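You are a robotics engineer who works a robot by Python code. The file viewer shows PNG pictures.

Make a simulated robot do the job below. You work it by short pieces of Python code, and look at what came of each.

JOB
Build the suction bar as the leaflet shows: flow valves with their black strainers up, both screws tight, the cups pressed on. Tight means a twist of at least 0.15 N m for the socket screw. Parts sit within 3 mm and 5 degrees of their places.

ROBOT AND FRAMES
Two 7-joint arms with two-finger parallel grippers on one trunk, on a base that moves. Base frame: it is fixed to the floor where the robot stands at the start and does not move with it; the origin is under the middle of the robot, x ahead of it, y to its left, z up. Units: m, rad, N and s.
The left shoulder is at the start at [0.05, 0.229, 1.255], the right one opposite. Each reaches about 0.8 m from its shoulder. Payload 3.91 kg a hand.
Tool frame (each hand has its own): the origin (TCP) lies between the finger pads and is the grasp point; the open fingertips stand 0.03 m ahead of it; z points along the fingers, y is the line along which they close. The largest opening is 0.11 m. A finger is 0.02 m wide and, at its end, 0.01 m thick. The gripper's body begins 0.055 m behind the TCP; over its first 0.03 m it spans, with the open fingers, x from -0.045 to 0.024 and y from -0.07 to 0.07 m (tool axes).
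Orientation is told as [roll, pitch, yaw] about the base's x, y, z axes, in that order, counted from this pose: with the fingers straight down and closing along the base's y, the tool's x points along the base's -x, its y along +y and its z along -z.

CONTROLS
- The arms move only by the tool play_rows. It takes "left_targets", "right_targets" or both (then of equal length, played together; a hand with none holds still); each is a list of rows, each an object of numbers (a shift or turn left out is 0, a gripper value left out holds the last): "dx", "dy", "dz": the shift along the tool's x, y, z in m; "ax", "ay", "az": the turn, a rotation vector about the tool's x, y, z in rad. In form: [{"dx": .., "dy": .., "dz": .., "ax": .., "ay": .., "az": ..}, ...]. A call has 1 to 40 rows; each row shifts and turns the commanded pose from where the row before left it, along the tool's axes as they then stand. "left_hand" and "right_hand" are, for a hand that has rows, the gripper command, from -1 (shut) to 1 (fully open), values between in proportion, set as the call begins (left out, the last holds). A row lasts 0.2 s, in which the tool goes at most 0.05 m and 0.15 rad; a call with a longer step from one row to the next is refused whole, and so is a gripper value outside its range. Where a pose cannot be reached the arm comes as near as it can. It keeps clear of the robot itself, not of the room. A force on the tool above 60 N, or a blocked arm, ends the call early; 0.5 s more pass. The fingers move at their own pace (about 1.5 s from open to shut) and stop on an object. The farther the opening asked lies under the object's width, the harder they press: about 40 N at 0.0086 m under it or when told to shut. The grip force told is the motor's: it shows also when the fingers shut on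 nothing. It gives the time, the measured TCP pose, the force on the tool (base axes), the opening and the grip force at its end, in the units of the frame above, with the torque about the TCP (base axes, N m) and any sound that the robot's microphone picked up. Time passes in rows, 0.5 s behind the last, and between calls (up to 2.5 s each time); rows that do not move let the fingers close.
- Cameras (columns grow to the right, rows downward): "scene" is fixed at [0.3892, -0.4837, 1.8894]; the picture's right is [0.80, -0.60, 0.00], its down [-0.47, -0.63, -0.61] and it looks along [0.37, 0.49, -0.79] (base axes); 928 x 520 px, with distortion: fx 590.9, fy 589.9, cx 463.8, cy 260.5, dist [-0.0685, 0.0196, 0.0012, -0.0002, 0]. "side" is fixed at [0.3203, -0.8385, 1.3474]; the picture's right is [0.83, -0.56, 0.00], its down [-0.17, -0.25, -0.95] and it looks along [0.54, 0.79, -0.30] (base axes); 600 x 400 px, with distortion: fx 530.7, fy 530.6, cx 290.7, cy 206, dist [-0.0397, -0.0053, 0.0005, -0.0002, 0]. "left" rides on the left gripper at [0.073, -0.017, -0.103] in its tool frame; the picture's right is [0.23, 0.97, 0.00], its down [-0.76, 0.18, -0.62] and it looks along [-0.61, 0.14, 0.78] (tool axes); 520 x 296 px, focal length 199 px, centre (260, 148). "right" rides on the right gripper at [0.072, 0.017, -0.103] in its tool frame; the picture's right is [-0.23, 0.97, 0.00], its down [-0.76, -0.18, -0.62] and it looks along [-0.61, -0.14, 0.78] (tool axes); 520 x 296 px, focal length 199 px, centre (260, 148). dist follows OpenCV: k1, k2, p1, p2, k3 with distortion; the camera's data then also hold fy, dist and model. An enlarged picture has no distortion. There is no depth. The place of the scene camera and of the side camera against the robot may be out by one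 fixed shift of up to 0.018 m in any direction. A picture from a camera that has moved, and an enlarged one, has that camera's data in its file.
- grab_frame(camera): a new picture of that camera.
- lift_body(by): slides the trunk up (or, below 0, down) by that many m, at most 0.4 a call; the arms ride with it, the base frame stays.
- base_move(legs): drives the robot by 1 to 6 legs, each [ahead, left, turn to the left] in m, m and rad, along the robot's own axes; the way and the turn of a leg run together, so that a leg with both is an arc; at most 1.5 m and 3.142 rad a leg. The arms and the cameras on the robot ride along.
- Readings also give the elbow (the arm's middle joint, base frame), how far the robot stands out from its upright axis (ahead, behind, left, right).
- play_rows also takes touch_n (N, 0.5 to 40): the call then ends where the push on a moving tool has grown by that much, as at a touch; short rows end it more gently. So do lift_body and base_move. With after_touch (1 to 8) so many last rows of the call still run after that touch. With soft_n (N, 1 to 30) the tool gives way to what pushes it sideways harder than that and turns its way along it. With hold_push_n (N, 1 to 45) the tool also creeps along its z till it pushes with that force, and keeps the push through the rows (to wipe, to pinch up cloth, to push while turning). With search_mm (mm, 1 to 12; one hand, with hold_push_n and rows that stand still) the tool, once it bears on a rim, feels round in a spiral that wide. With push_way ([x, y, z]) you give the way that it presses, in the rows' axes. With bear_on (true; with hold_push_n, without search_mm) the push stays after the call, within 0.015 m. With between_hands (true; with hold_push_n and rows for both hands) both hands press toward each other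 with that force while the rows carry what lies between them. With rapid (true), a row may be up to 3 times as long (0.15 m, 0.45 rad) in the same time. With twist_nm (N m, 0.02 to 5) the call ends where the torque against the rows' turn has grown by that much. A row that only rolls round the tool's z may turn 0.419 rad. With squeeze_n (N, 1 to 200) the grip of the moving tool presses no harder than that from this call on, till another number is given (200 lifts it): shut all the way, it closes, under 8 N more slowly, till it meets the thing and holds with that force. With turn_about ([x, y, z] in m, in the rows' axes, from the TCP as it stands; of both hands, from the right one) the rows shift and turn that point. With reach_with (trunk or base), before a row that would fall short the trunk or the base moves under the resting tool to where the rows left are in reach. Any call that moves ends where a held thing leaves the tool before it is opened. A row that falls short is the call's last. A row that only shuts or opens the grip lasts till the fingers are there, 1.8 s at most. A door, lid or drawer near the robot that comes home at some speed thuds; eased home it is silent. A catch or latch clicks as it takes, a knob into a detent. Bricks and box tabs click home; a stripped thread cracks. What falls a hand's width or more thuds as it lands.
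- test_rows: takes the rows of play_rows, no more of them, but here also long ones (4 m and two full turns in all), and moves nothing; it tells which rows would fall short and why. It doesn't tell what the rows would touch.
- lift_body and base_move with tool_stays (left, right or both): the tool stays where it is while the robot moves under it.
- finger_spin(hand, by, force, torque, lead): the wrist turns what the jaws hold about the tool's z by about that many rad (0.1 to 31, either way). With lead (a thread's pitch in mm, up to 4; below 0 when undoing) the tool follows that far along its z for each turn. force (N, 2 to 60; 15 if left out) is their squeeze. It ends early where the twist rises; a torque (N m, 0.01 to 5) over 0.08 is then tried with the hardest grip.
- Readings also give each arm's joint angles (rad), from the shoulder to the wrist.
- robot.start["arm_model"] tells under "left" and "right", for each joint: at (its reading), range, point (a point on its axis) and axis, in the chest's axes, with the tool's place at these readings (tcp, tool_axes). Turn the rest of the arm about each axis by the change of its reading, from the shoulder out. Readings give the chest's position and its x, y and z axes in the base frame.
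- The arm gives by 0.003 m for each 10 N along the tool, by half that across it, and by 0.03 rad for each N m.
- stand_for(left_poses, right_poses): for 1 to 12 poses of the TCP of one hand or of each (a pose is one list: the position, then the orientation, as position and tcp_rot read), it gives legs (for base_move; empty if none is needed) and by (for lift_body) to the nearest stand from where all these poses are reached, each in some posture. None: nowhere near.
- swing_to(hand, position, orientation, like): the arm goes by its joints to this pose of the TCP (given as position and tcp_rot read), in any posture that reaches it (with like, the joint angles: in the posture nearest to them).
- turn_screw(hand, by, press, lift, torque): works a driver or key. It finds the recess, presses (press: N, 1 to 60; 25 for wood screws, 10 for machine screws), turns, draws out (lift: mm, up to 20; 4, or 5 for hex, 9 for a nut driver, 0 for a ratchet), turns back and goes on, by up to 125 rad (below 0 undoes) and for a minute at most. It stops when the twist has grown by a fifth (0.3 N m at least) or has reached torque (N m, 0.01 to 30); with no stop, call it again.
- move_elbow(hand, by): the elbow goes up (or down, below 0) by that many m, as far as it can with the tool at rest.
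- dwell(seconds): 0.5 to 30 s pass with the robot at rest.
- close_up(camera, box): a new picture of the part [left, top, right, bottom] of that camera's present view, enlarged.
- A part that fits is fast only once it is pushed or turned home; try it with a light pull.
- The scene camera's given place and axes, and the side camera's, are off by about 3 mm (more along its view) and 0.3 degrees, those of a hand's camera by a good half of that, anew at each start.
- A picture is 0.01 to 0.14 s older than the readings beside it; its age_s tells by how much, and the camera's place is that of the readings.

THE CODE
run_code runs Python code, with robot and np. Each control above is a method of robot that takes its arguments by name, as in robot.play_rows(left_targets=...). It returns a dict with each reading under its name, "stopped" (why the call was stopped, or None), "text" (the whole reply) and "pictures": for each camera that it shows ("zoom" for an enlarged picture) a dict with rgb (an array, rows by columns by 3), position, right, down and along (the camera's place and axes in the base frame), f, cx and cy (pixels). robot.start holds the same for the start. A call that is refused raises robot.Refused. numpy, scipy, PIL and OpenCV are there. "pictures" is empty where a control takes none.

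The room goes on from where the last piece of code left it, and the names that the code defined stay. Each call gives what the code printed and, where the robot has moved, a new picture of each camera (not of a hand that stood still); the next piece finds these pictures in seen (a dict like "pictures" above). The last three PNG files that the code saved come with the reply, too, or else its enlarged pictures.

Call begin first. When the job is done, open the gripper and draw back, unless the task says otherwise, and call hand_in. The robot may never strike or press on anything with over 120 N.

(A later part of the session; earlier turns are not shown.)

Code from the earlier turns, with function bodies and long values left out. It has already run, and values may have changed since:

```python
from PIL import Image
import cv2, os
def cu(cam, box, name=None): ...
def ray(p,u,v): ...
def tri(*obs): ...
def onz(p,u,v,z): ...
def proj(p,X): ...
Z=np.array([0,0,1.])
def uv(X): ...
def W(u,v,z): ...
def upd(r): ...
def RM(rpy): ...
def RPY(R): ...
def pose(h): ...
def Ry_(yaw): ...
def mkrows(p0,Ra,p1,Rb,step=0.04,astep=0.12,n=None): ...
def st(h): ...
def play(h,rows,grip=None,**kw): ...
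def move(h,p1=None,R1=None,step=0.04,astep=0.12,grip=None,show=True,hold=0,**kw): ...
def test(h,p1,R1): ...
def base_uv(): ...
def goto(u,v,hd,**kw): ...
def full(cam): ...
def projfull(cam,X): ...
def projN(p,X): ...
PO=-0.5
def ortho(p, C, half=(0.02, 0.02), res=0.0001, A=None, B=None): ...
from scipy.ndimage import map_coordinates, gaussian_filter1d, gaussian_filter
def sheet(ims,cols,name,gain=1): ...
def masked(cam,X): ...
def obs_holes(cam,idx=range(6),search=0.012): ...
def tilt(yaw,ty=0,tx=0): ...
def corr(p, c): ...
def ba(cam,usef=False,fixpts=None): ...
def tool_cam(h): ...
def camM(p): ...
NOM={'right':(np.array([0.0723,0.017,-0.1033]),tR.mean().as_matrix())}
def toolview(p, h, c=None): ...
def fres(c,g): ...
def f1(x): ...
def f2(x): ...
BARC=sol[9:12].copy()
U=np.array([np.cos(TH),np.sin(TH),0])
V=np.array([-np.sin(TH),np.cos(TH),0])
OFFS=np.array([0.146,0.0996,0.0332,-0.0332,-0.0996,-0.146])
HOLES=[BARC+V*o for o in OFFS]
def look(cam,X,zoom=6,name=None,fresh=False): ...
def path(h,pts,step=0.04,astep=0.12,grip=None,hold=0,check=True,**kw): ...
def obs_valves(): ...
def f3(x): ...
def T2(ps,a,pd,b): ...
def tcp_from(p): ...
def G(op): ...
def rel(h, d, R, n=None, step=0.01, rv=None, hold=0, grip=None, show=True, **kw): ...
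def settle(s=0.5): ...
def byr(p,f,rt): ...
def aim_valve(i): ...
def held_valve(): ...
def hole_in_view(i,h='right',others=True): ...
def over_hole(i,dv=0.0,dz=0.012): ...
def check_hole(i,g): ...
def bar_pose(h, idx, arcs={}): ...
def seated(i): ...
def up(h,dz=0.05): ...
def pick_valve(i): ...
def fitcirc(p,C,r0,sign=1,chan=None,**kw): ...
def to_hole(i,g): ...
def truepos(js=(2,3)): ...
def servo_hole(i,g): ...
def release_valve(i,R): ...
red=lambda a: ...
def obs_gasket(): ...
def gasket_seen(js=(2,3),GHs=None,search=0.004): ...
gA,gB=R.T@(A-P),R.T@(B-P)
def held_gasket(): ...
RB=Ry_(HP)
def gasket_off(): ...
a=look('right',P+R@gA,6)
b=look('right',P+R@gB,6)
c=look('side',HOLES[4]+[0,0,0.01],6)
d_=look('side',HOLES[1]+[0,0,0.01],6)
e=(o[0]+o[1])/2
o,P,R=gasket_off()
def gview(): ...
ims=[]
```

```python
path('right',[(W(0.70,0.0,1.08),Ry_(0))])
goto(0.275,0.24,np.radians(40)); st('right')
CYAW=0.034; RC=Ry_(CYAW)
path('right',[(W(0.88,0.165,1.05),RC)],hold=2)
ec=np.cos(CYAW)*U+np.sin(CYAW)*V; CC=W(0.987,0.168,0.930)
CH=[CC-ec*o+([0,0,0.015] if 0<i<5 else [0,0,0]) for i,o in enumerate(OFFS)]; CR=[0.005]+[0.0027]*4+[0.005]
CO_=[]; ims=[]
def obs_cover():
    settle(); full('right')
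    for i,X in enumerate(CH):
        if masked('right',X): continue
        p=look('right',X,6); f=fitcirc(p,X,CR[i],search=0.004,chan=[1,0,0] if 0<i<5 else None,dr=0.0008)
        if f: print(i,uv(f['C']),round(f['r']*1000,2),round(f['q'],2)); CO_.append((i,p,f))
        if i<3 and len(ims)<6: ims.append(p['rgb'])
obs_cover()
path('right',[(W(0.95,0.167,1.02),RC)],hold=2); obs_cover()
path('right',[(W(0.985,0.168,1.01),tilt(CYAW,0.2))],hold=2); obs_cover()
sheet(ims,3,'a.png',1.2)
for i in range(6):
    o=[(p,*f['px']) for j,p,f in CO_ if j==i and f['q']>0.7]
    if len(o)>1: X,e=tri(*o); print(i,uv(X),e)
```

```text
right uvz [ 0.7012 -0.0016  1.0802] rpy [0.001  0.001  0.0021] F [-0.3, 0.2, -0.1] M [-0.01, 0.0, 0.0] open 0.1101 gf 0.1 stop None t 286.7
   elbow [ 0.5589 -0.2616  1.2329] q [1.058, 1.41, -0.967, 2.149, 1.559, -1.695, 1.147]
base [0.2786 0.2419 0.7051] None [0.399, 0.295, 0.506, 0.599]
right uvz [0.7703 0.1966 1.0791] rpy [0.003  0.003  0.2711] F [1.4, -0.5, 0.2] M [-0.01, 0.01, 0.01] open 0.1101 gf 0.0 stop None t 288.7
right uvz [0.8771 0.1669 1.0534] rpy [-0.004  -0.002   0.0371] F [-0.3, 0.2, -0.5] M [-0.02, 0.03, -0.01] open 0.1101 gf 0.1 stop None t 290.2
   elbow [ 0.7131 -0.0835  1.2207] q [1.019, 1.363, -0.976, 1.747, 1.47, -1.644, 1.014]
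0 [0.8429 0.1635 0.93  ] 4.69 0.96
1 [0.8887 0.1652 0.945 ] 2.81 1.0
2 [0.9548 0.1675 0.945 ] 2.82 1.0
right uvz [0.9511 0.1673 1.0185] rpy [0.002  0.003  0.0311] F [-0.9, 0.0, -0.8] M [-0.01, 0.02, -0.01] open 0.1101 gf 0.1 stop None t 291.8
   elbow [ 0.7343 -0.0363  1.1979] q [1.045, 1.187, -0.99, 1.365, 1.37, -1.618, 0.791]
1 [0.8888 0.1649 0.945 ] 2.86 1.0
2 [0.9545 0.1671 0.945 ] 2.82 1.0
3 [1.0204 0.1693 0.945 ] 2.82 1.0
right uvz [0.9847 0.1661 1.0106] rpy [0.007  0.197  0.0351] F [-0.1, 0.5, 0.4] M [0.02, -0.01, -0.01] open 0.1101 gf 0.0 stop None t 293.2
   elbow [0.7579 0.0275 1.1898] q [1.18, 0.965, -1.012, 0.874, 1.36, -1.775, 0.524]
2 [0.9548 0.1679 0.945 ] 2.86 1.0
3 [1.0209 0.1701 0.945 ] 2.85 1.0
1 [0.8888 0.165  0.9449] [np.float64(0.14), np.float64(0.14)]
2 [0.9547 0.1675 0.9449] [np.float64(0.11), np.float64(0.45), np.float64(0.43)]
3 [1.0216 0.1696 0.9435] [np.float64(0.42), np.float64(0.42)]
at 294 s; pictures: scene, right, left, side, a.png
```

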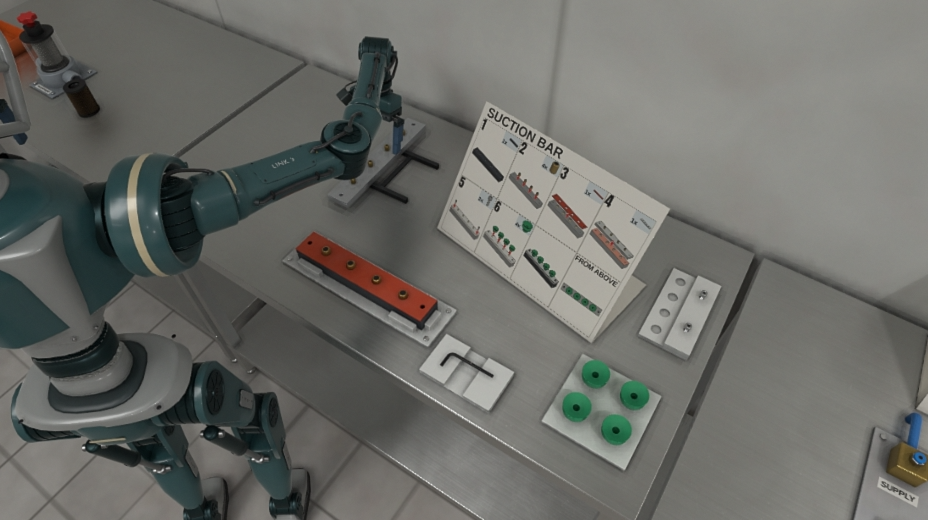

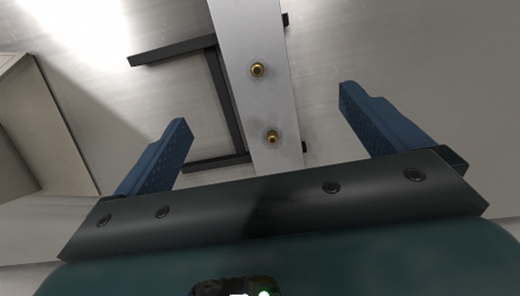

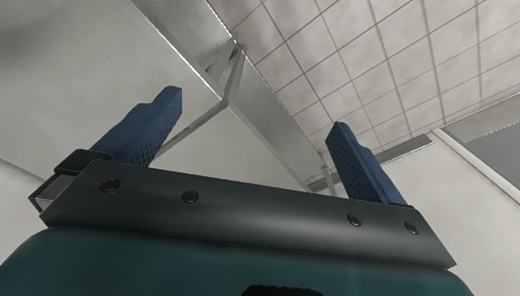

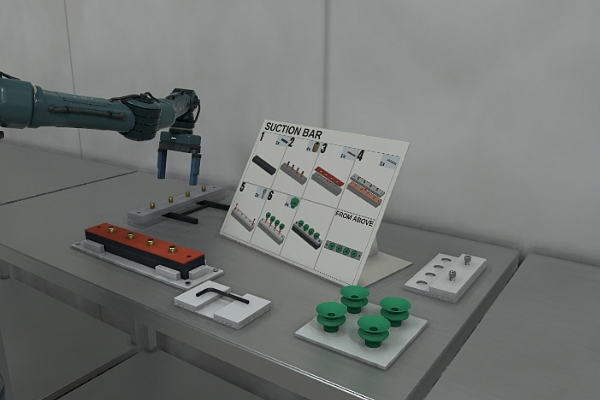

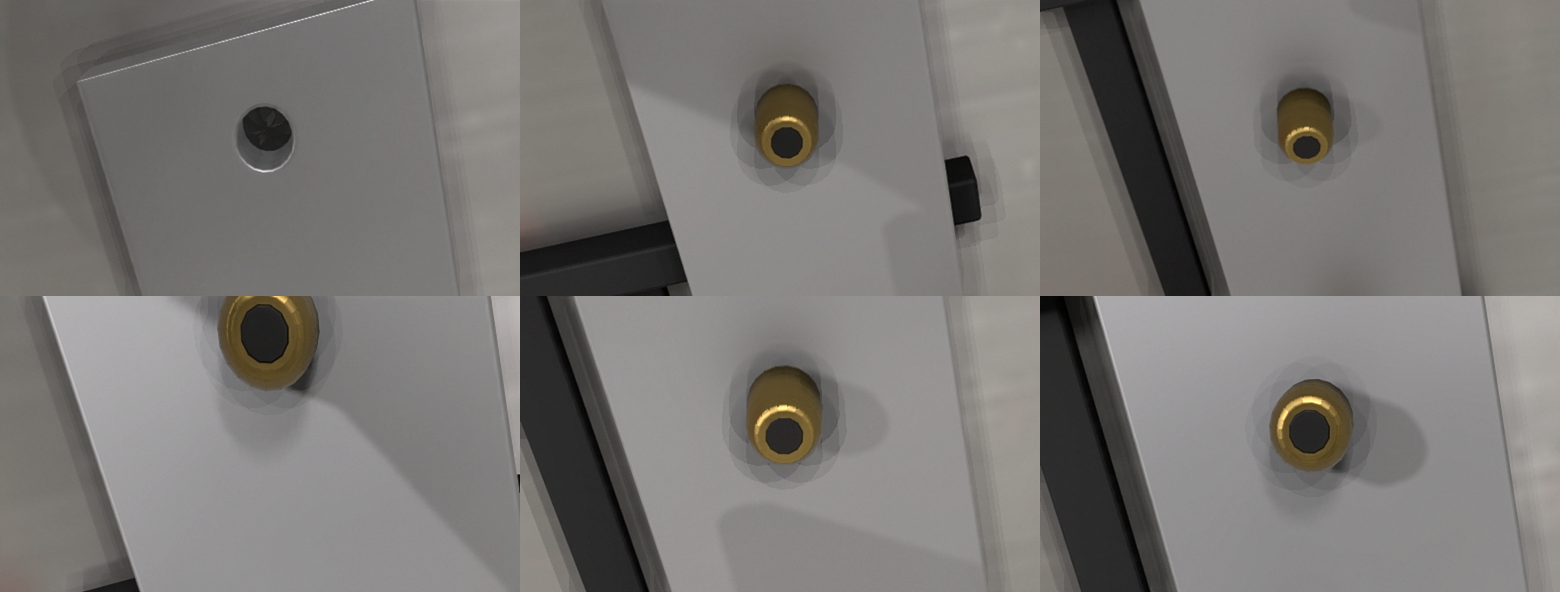

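```python
CC=W(0.9879,0.1685,0.9295); NH=0.015
CH=[CC-ec*o+([0,0,NH] if 0<i<5 else [0,0,0]) for i,o in enumerate(OFFS)]; CR=[0.0047]+[0.00284]*4+[0.0047]
GN=np.array([0,0,0.0045])
def nip_seen(Hs,js=(2,3)):
    settle(); full('right'); ob=[]
    for j in js:
        p=look('right',Hs[j],6); f=fitcirc(p,Hs[j],CR[j],search=0.004,chan=[1,0,0],dr=0.0006)
        print('  nip',j,uv(f['C']),round(f['r']*1000,3),round(f['q'],2)); ob.append((j,p,f))
    P,R=tcp_from(ob[0][1]); cam=ob[0][1]['position']
    A,B=ob[0][2]['C'],ob[-1][2]['C']; s=0.0663*abs(js[0]-js[-1])/np.linalg.norm(A-B)
    A,B=cam+(A-cam)*s,cam+(B-cam)*s; return A,B,P,R,s
path('right',[(CC+[0,0,NH+0.035]-RC@GN,RC)],grip=G(0.070),hold=3,step=0.01)
for k,up_ in enumerate((0.016,0,0)):
    A,B,P,R,s=nip_seen(CH); c=(A+B)/2; d=c-(P+R@GN); e=R.T@(B-A); ya=np.arctan2(e[1],-e[0]); print(uv(d)*1000,'yaw',ya,s)
    if k<2 or np.linalg.norm(d)>0.001:
        r=rel('right',d+[0,0,up_],R,step=0.004,rv=[0,0,ya*0.6],hold=1,touch_n=5); assert not r['stopped']
q=look('side',CC,6,fresh=True)
```

```text
right uvz [0.9898 0.1697 0.9835] rpy [-0.003   0.002   0.0331] F [0.7, 0.7, -0.3] M [-0.01, -0.02, 0.05] open 0.0793 gf 0.1 stop None t 295.4
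   elbow [ 0.7448 -0.0099  1.1822] q [1.052, 1.061, -1.002, 1.11, 1.304, -1.559, 0.651]
  nip 2 [0.9535 0.1666 0.9445] 2.949 1.0
  nip 3 [1.0203 0.169  0.9445] 2.873 1.0
[ -1.2911  -0.5727 -35.4029] yaw 0.0002400423555324792 0.9926636207019216
right uvz [0.9851 0.1686 0.9624] rpy [-0.003   0.002   0.0331] F [1.1, 0.2, 0.0] M [0.03, -0.01, 0.02] open 0.07 gf 0.2 stop None t 297.6
  nip 2 [0.9546 0.1674 0.9445] 2.968 1.0
  nip 3 [1.0214 0.1695 0.9445] 2.907 1.0
[  1.3084  -0.4849 -14.6735] yaw 0.0007358450607641926 0.992145218660218
right uvz [0.9898 0.1689 0.9477] rpy [-0.003   0.002   0.0331] F [-0.8, -0.3, -0.4] M [-0.04, 0.03, 0.0] open 0.07 gf 0.0 stop None t 299.4
  nip 2 [0.954  0.1683 0.9445] 2.95 1.0
  nip 3 [1.02   0.1705 0.9445] 2.863 1.0
[-1.9839 -0.5257  0.4047] yaw -0.00018486223983563786 1.0040463453031485
right uvz [0.987  0.1687 0.9496] rpy [-0.003   0.002   0.0331] F [0.1, -0.4, -0.6] M [0.0, -0.01, 0.0] open 0.07 gf 0.0 stop None t 300.5
at 301 s; pictures: scene, right, side, 729_zoom.png, 730_zoom.png, 733_zoom.png
```

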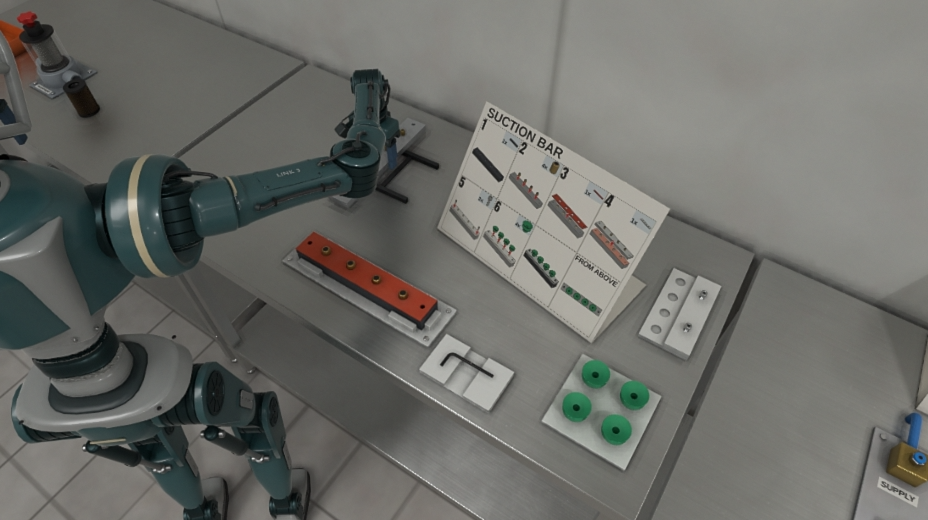

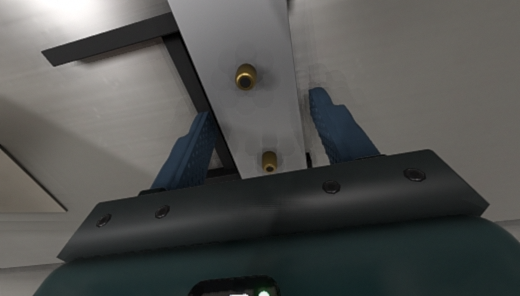

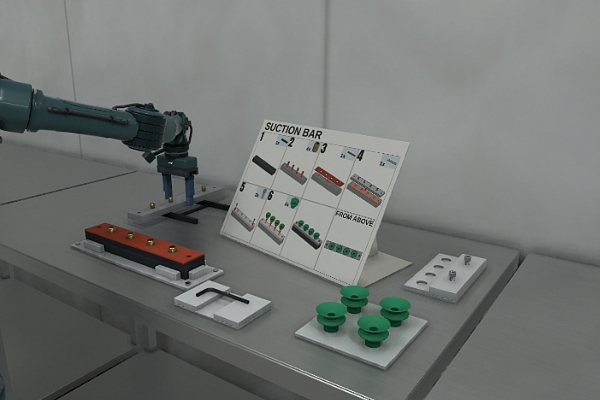

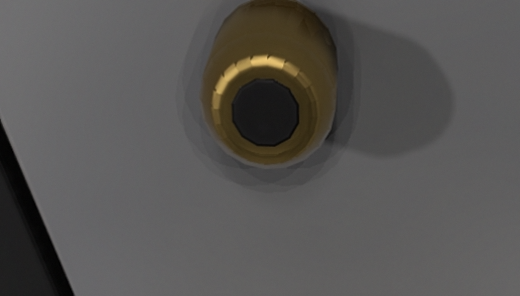

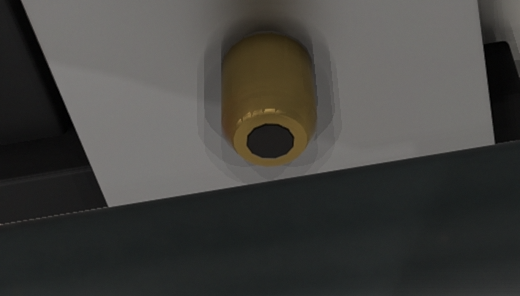

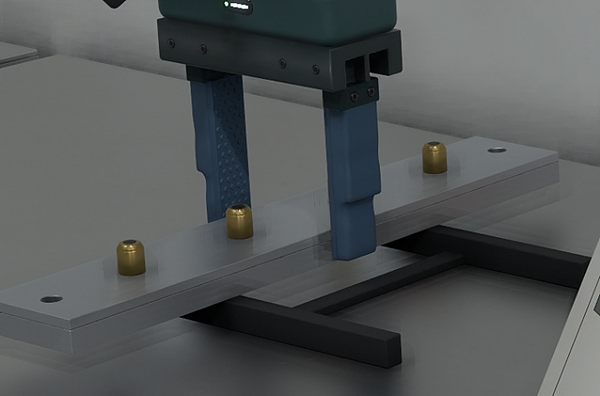

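```python
play('right',[{}],grip=-1,squeeze_n=45); st('right')
A,B,P,R,s=nip_seen(CH); nA,nB=R.T@(A-P),R.T@(B-P); print(nA,nB)
rel('right',[0,0,0.012],R,step=0.003,hold=1)
rel('right',[0,0,0.05],R,step=0.01,hold=3)
def held_cover():
    P,R=pose('right'); A,B,P,R,s=nip_seen([None,None,P+R@nA,P+R@nB]); print(R.T@(A-P),R.T@(B-P)); return R.T@(A-P),R.T@(B-P)
held_cover(); q=look('side',CC+[0,0,0.06],3.5,fresh=True)
```

```text
right uvz [0.9879 0.169  0.9492] rpy [-0.001   0.002   0.0331] F [0.3, 0.2, 0.4] M [0.03, 0.01, 0.0] open 0.056 gf 40.0 stop None t 301.6
  nip 2 [0.9537 0.1679 0.9445] 2.952 1.0
  nip 3 [1.02   0.1701 0.9445] 2.878 1.0
[ 0.0332 -0.      0.0051] [-0.0331 -0.      0.0049]
right uvz [0.9886 0.167  0.959 ] rpy [-0.001   0.002   0.0331] F [0.6, -0.2, -6.3] M [0.0, -0.02, 0.0] open 0.056 gf 40.2 stop None t 303.3
right uvz [0.9873 0.168  1.0103] rpy [-0.001   0.002   0.0331] F [0.0, 0.1, -7.4] M [0.01, 0.02, 0.03] open 0.056 gf 40.1 stop None t 305.5
  nip 2 [0.956  0.1676 1.0052] 3.016 1.0
  nip 3 [1.0234 0.1698 1.0053] 2.937 1.0
[ 0.0332 -0.      0.0051] [-0.0331 -0.      0.0049]
at 306 s; pictures: scene, right, side, 744_zoom.png, 745_zoom.png, 747_zoom.png
```

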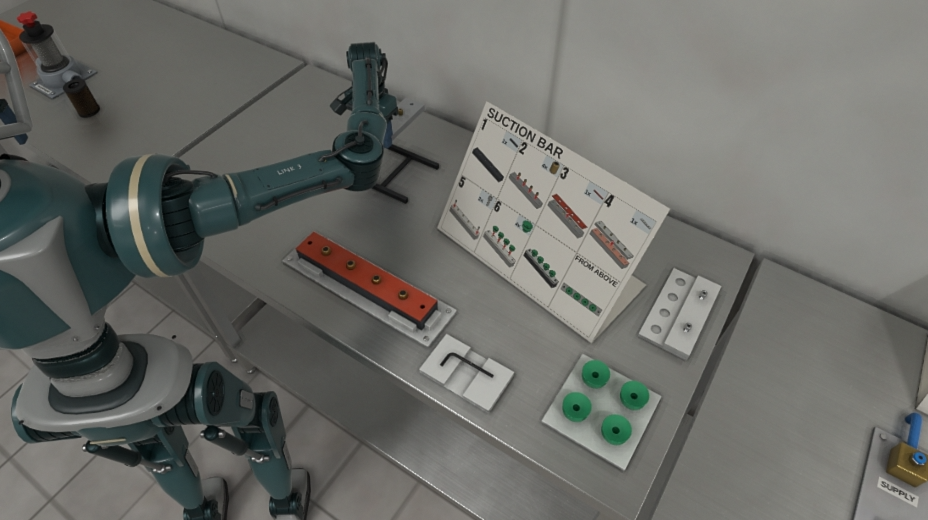

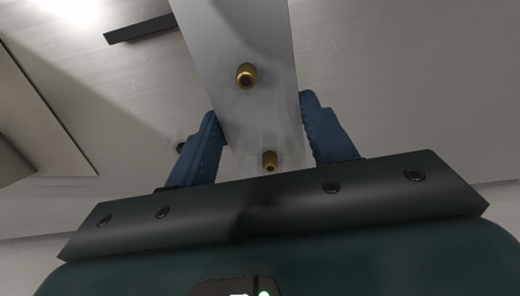

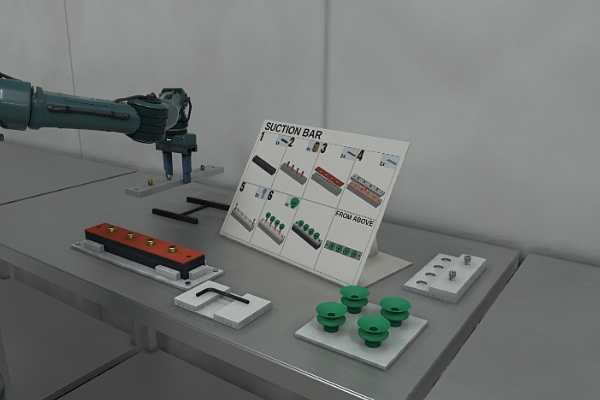

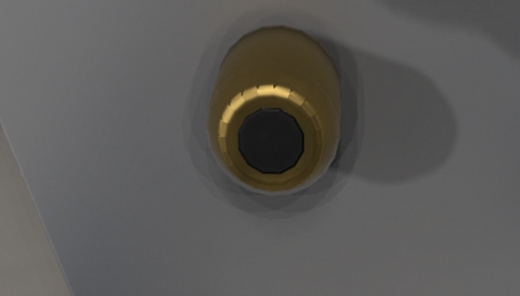

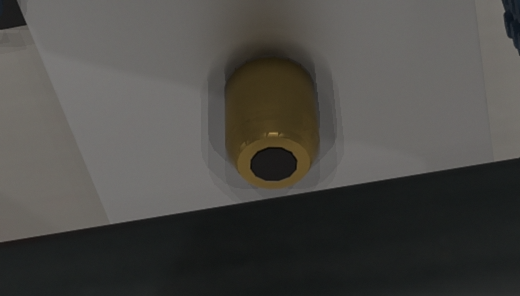

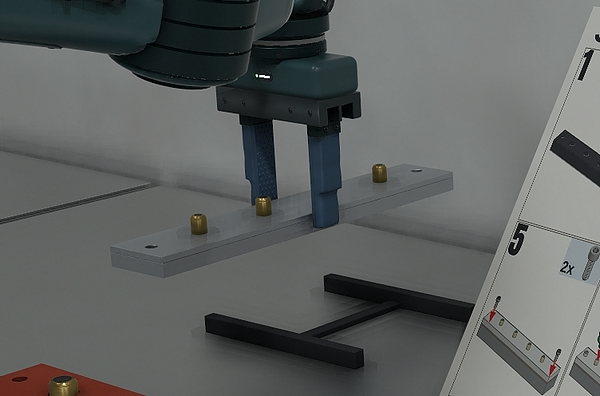

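```python
path('right',[(W(0.88,0.17,1.045),Ry_(0.5)),(W(0.77,0.14,1.045),RB)],step=0.015,astep=0.06)
goto(0.235,0.17,np.radians(25)); st('right')
path('right',[(BARC+[0,0,0.085]+0.055*U,RB)],step=0.012,astep=0.05,hold=2)
held_cover()
```

```text
right uvz [0.7686 0.1379 1.0463] rpy [-0.006   0.      1.5701] F [-0.3, -0.5, -6.5] M [0.03, 0.02, -0.01] open 0.056 gf 40.1 stop None t 311.6
   elbow [ 0.6639 -0.1385  1.2673] q [0.909, 1.66, -1.005, 2.21, 1.553, -1.463, -0.3]
base [0.2243 0.1632 0.4411] None [0.37, 0.295, 0.506, 0.602]
right uvz [ 0.6793 -0.0604  1.0477] rpy [-0.007   0.001   1.3061] F [0.0, 0.1, -7.5] M [0.0, -0.03, 0.01] open 0.056 gf 40.1 stop None t 313.6
right uvz [ 0.7442 -0.0295  1.0232] rpy [0.002  0.001  1.5691] F [-0.4, -0.6, -7.4] M [-0.01, 0.0, -0.02] open 0.056 gf 40.2 stop None t 315.8
   elbow [ 0.5565 -0.265   1.2181] q [0.923, 1.386, -0.979, 1.95, 1.45, -1.567, -0.599]
  nip 2 [ 0.7448 -0.0622  1.0181] 3.031 1.0
  nip 3 [0.7449 0.0057 1.0183] 2.975 1.0
[0.0332 0.     0.005 ] [-0.0331  0.      0.0049]
at 316 s; pictures: scene, right, left, side, 756_zoom.png, 757_zoom.png
```

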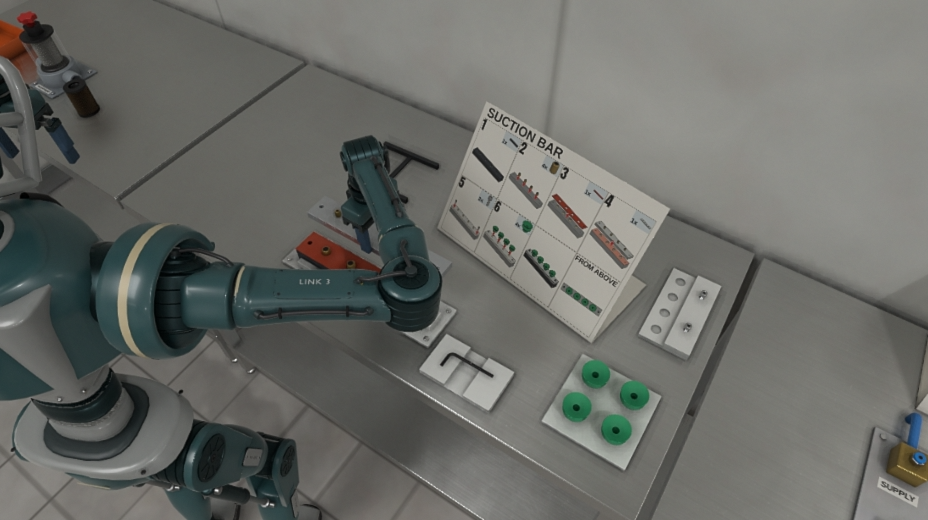

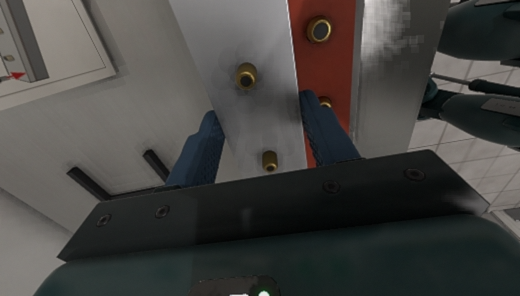

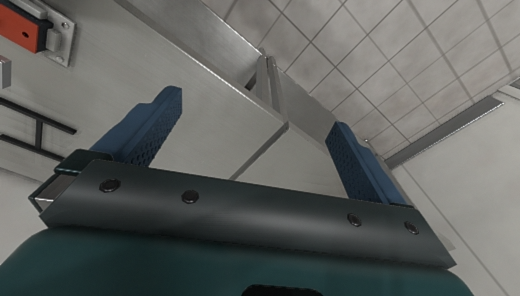

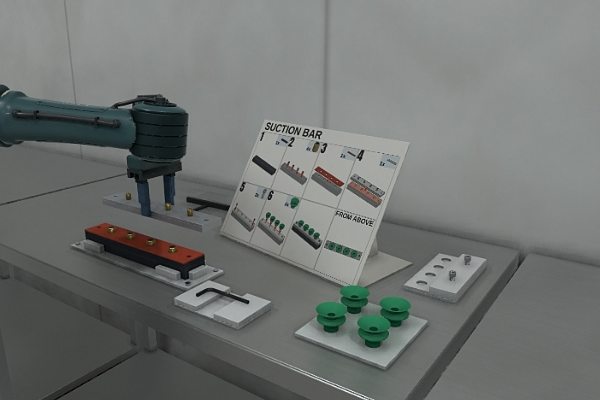

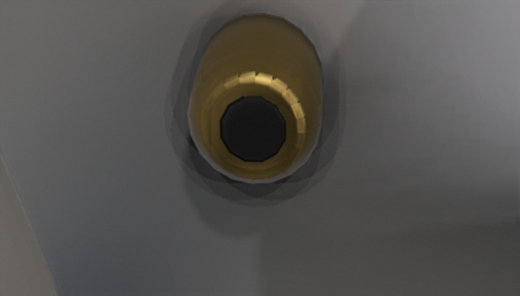

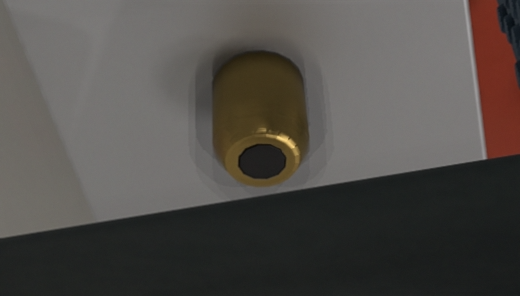

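```python
NOM['left']=None
pl=full('left'); upd(robot.dwell(seconds=0.5)); Pl,Rl=pose('left'); NOM['left']=(np.array([0.073,-0.017,-0.103]),Rl.T@camM(pl))
RL=tilt(-0.9,-0.55); PL=W(0.52,0.30,1.13)-RL@NOM['left'][0]; print(uv(PL))
path('left',[(W(0.50,0.33,1.16),tilt(-0.4,-0.3)),(PL,RL)],hold=1)
path('right',[(BARC+[0,0,0.07],RB)],step=0.01,hold=1)
ZC=0.9548+0.035   # TCP height at which the cover's underside meets the valves' tops
path('right',[(np.r_[BARC[:2],ZC+0.004],RB)],step=0.004,hold=2,touch_n=4)
def cview():
    settle(); st('right'); full('side'); full('left'); full('scene')
    a=look('left',BARC+0.15*V+[0,0,0.015],3.5); b=look('scene',BARC+0.15*V+[0,0,0.015],6); c=look('side',HOLES[5]+[0,0,0.015],6); d_=look('side',HOLES[0]+[0,0,0.015],6)
    Image.fromarray(cv2.resize(a['rgb'],None,fx=2,fy=2,interpolation=cv2.INTER_CUBIC)).save('a.png'); sheet([c['rgb'],d_['rgb']],2,'b.png',1.3); return a,b,c,d_
a,b,c,d_=cview()
```

```text
[0.6055 0.2196 1.0803]
left uvz [0.6049 0.2195 1.0764] rpy [-0.     -0.549  -0.8959] F [-0.5, 0.1, -0.2] M [0.0, 0.0, -0.01] open 0.1102 gf 0.1 stop None t 320.0
   elbow [0.4256 0.5735 1.2169] q [1.443, 0.243, -1.504, 1.929, -1.869, 1.131, -2.763]
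right uvz [ 0.692  -0.0299  1.0142] rpy [0.002  0.001  1.5691] F [-0.2, -0.3, -7.4] M [0.0, -0.03, 0.01] open 0.056 gf 40.0 stop None t 321.9
   elbow [ 0.5356 -0.2826  1.2412] q [0.848, 1.501, -1.009, 2.15, 1.445, -1.463, -0.485]
right uvz [ 0.6909 -0.031   0.9913] rpy [-0.001  -0.006   1.5741] F [-0.4, -0.4, -6.3] M [0.02, -0.03, -0.01] open 0.056 gf 40.4 stop None t 323.6
   elbow [ 0.5338 -0.2845  1.2346] q [0.806, 1.499, -1.037, 2.143, 1.403, -1.401, -0.49]
right uvz [ 0.691  -0.0309  0.9915] rpy [-0.001  -0.006   1.5741] F [0.1, -0.1, -8.2] M [0.02, 0.02, 0.0] open 0.056 gf 40.5 stop None t 324.1
at 324 s; pictures: scene, right, left, side, a.png, b.png
```

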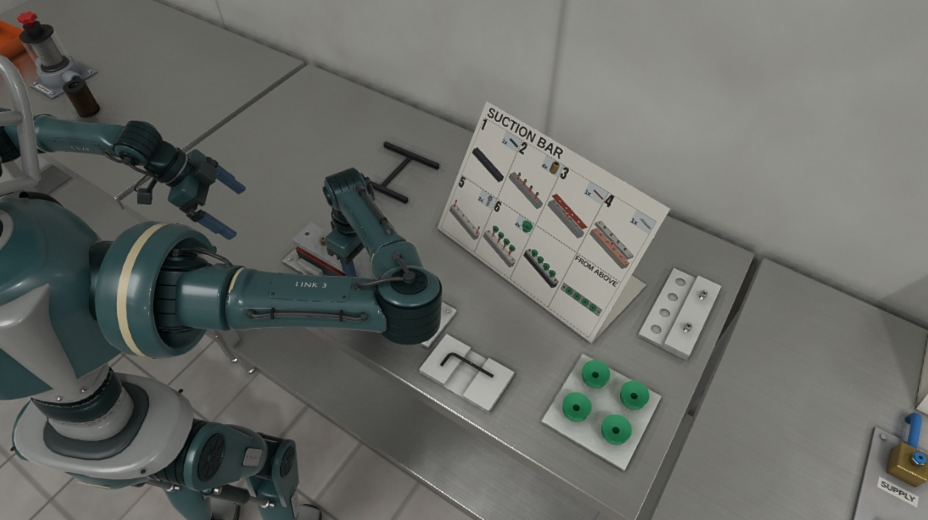

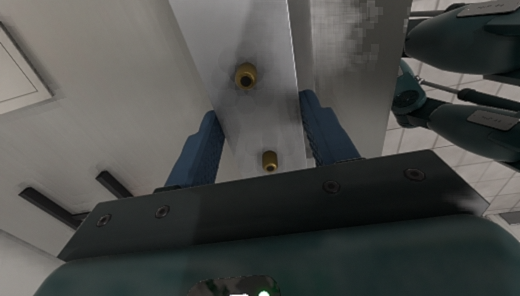

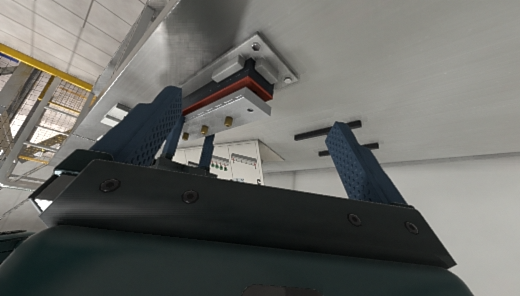

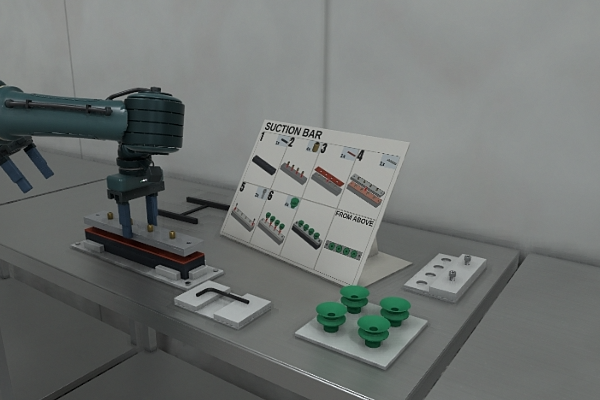

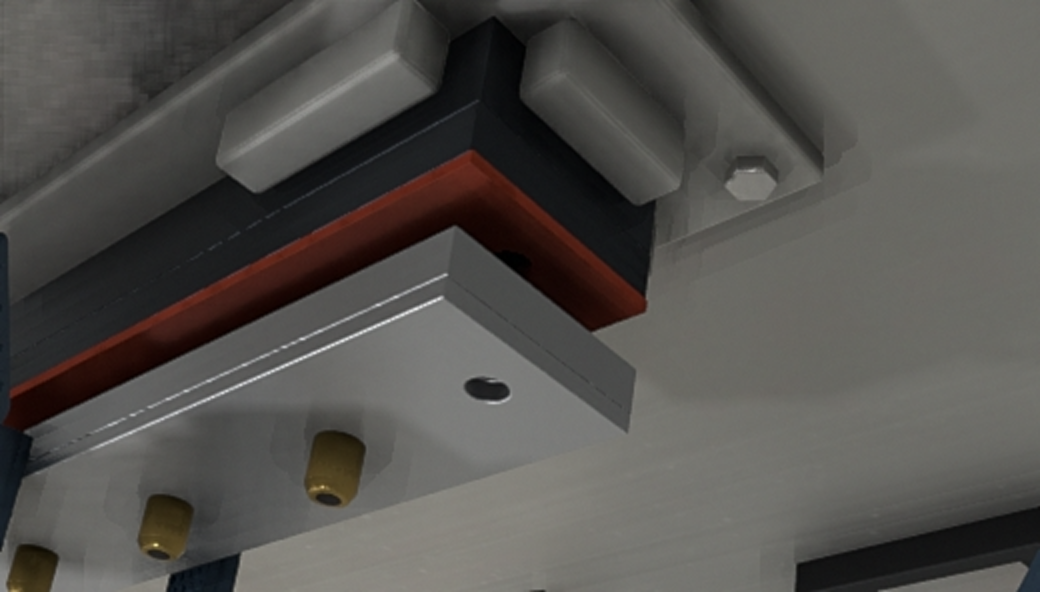

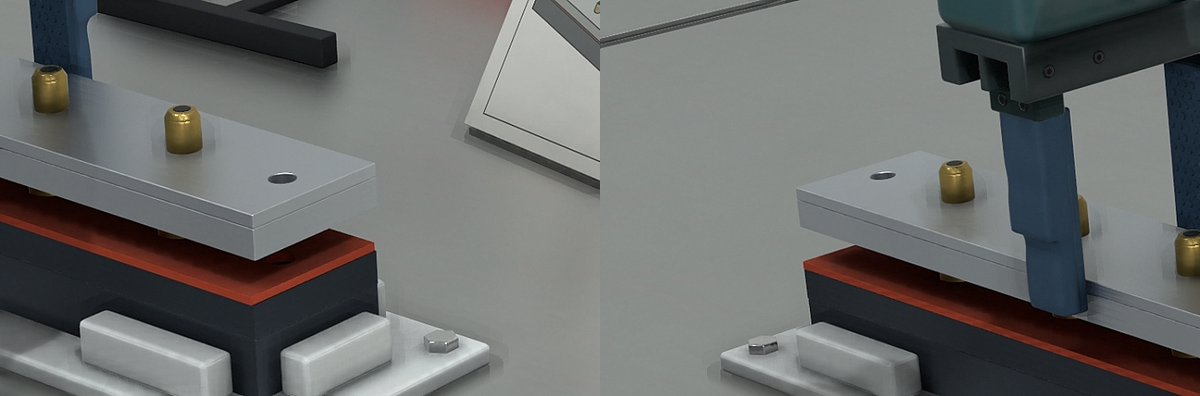

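```python
def anchored(p,px,X):
    o,d=ray(p,*px); e=(X-o)-((X-o)@d)*d; q=dict(p); q['position']=p['position']+e; return q
def corner(su,sv,z=0.9415): return np.r_[(BARC+su*0.028*U+sv*0.1603*V)[:2],z]
qa=anchored(a,(471.5/2,150.5/2),corner(-1,1)); qd=anchored(d_,(205.5,268.5),corner(-1,1)); qc=anchored(c,(252.5,305.5),corner(-1,-1))
X,e=tri((qa,455.5/2,226.5/2),(qd,201.5,226.5)); print('near left',uv(X-corner(-1,1))*1000,e)
X2,e=tri((qa,443.5/2,294.5/2),(qd,197.5,187.5)); print('near left top',uv(X2-corner(-1,1))*1000,e)
print('far left bar',uv(onz(qa,647.5/2,301.5/2,0.9415)-corner(1,1))*1000,'cover',uv(onz(qa,636.5/2,371.5/2,X[2])-corner(1,1))*1000)
for z in(X[2]-0.002,X[2]-0.001,X[2],X[2]+0.001,X[2]+0.002):
    print('near right',uv(onz(qc,254.5,260.5,z)-corner(-1,-1))*1000,'far right',uv(onz(qc,377.5,203.5,z)-corner(1,-1))*1000)
print('far right bar',uv(onz(qc,375.5,250.5,0.9415)-corner(1,-1))*1000)
```

```text
near left [-0.0106 -0.8822 17.3826] [np.float64(0.15), np.float64(0.15)]
near left top [ 0.103  -0.9197 32.9103] [np.float64(0.04), np.float64(0.04)]
far left bar [0.9545 0.0494 0.    ] cover [ 1.4718 -1.2561 17.3826]
near right [ 1.2014 -0.8944 15.3826] far right [ 3.8267  2.0534 15.3826]
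near right [-0.4467 -2.7027 16.3826] far right [ 2.0292  0.2377 16.3826]
near right [-2.0947 -4.5109 17.3826] far right [ 0.2316 -1.5781 17.3826]
near right [-3.7428 -6.3191 18.3826] far right [-1.5659 -3.3938 18.3826]
near right [-5.3909 -8.1273 19.3826] far right [-3.3634 -5.2095 19.3826]
far right bar [0.312  0.5096 0.    ]
at 324 s; pictures: none, as the robot has not moved
```

```python
P,R=pose('right')
rel('right',-0.0006*U+0.0009*V,R,rv=-0.006*U-0.0035*Z,hold=2)
P,R=pose('right')
r=rel('right',[0,0,-0.016],R,step=0.001,touch_n=5,hold=1)
a,b,c,d_=cview()
```

```text
right uvz [ 0.6891 -0.0305  0.9913] rpy [-0.004   0.004   1.5741] F [0.0, -0.7, -7.2] M [-0.06, 0.01, 0.03] open 0.056 gf 40.1 stop None t 325.2
right uvz [ 0.6891 -0.0299  0.979 ] rpy [-0.003   0.002   1.5731] F [0.0, -0.9, -5.0] M [-0.02, 0.04, -0.04] open 0.056 gf 40.3 stop stopped in row 17 (right hand): the force on the tool changed by as much as was asked; the commanded pose now lies on the row's line, as far along as the tool got t 329.0
right uvz [ 0.6891 -0.0299  0.979 ] rpy [-0.003   0.002   1.5731] F [0.5, -1.0, -5.2] M [0.0, 0.06, -0.08] open 0.056 gf 40.2 stop None t 329.6
at 330 s; pictures: scene, right, side, a.png, b.png
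```

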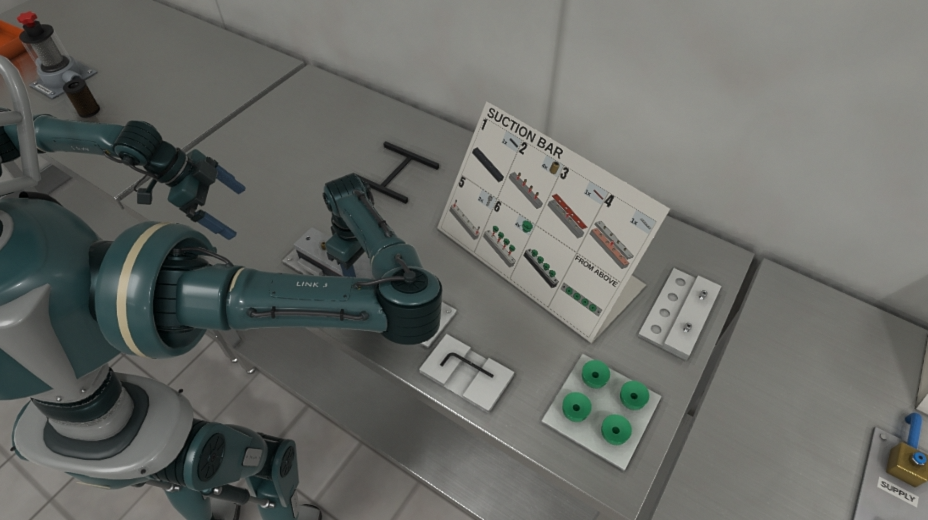

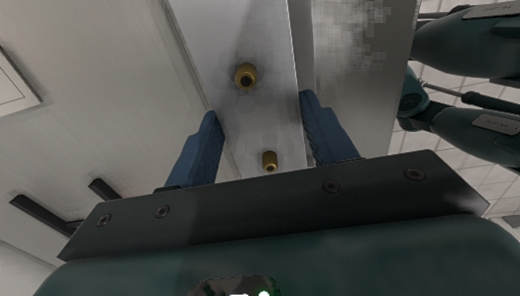

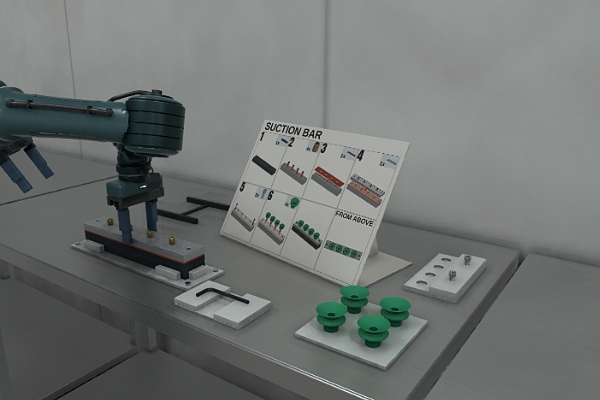

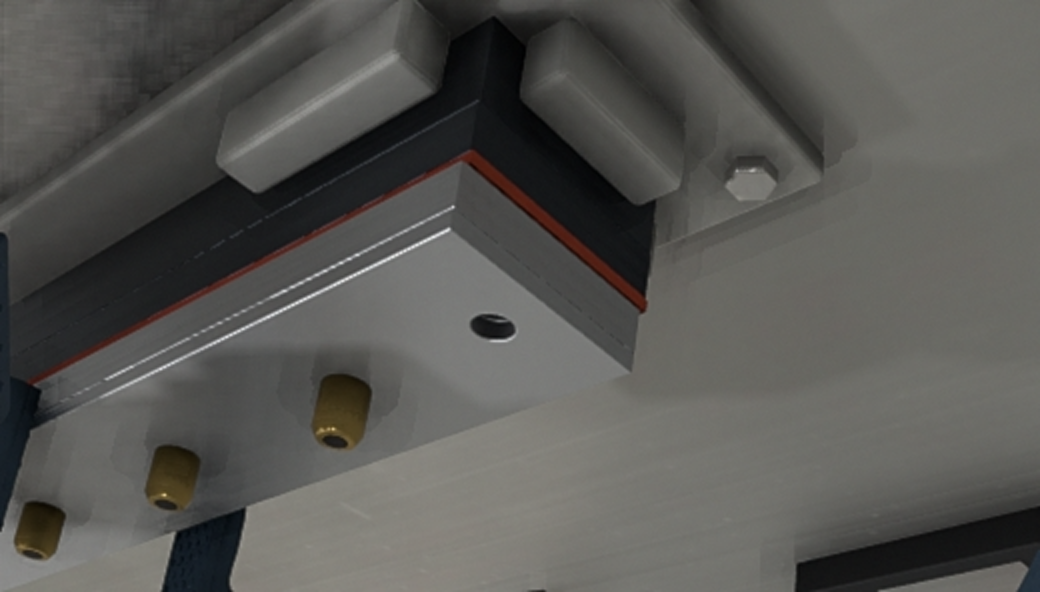

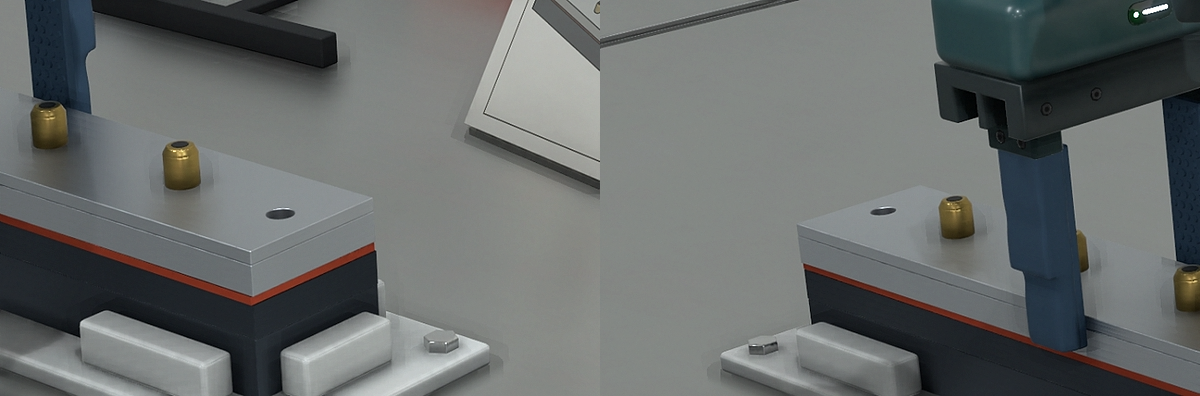

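```python
def lines_edge(p,X0,X1,n=40,w=0.002,perp=None,chan=None,sign=0):
    g=gaussian_filter(p['rgb'].astype(float).mean(2) if chan is None else chan(p['rgb'].astype(float)),0.7)
    t=np.linspace(0,1,n)[:,None]; o=np.arange(-w,w,0.00003); X=X0+t*(X1-X0); X=X[:,None,:]+o[None,:,None]*perp
    q=projN(p,X)+PO; pr=map_coordinates(g,[q[...,1],q[...,0]],order=1).mean(0); dp=np.gradient(pr)
    k=(np.abs(dp) if sign==0 else sign*dp).argmax(); return o[k]*1000
def cover_off():
    qa=anchored(a,(471.5/2,150.5/2),corner(-1,1)); qd=anchored(d_,(205.5,268.5),corner(-1,1)); qc=anchored(c,(252.5,305.5),corner(-1,-1))
    zt=0.9415+0.002+0.0155
    for nm,q,j in[('left cam',qa,0),('side L',qd,0),('side R',qc,5)]:
        f=fitcirc(q,np.r_[HOLES[j][:2],zt],0.0047,search=0.002,dr=0.001,fixr=True); print(nm,uv(f['C']-HOLES[j])*1000,f['q'])
    return qa,qd,qc
qa,qd,qc=cover_off()
print(uv(tri((qa,451.5/2,228.5/2),(qd,197.5,223.5))[0]-corner(-1,1))*1000, uv(tri((qa,463.5/2,161.5/2),(qd,202.5,263.5))[0]-corner(-1,1))*1000)
print(uv(onz(qc,250.5,251.5,0.959)-corner(-1,-1))*1000,uv(onz(qc,372.5,198.5,0.959)-corner(1,-1))*1000)
```

```text
left cam [ 0.4138 -3.1914 17.5246] 0.8472222222222222
side L [ 0.6678  3.0288 17.5246] 0.6666666666666666
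side R [ 2.4425  3.1312 17.5246] 0.7916666666666666
[-1.2507 -0.4417 18.8547] [-1.1462 -0.6312  2.7817]
[ 2.1859  1.7873 17.5   ] [ 2.3097  2.7461 17.5   ]
at 330 s; pictures: none, as the robot has not moved
```

```python
P,R=pose('right')
rel('right',0.0005*U+0.0005*V+[0,0,-0.0015],R,rv=-0.003*Z,hold=2)
play('right',[{}],grip=G(0.072)); st('right')
rel('right',[0,0,0.012],R,step=0.006,hold=1)
a,b,c,d_=cview()
```

```text
right uvz [ 0.6891 -0.0299  0.979 ] rpy [-0.003   0.002   1.5731] F [0.9, -2.2, -2.9] M [-0.02, 0.07, 0.01] open 0.056 gf 39.9 stop None t 330.2
right uvz [ 0.6894 -0.0297  0.9792] rpy [-0.003   0.002   1.5731] F [-0.3, -1.0, 0.4] M [0.01, 0.02, 0.03] open 0.0717 gf 0.0 stop None t 331.2
right uvz [ 0.6903 -0.0297  0.9891] rpy [-0.003   0.002   1.5731] F [-0.6, 0.0, 0.6] M [0.01, -0.01, 0.02] open 0.0717 gf 0.0 stop None t 332.7
right uvz [ 0.6901 -0.0297  0.989 ] rpy [-0.003   0.002   1.5731] F [0.4, -0.2, -0.5] M [-0.03, 0.01, -0.01] open 0.0717 gf 0.0 stop None t 333.2
at 333 s; pictures: scene, right, side, a.png, b.png
```

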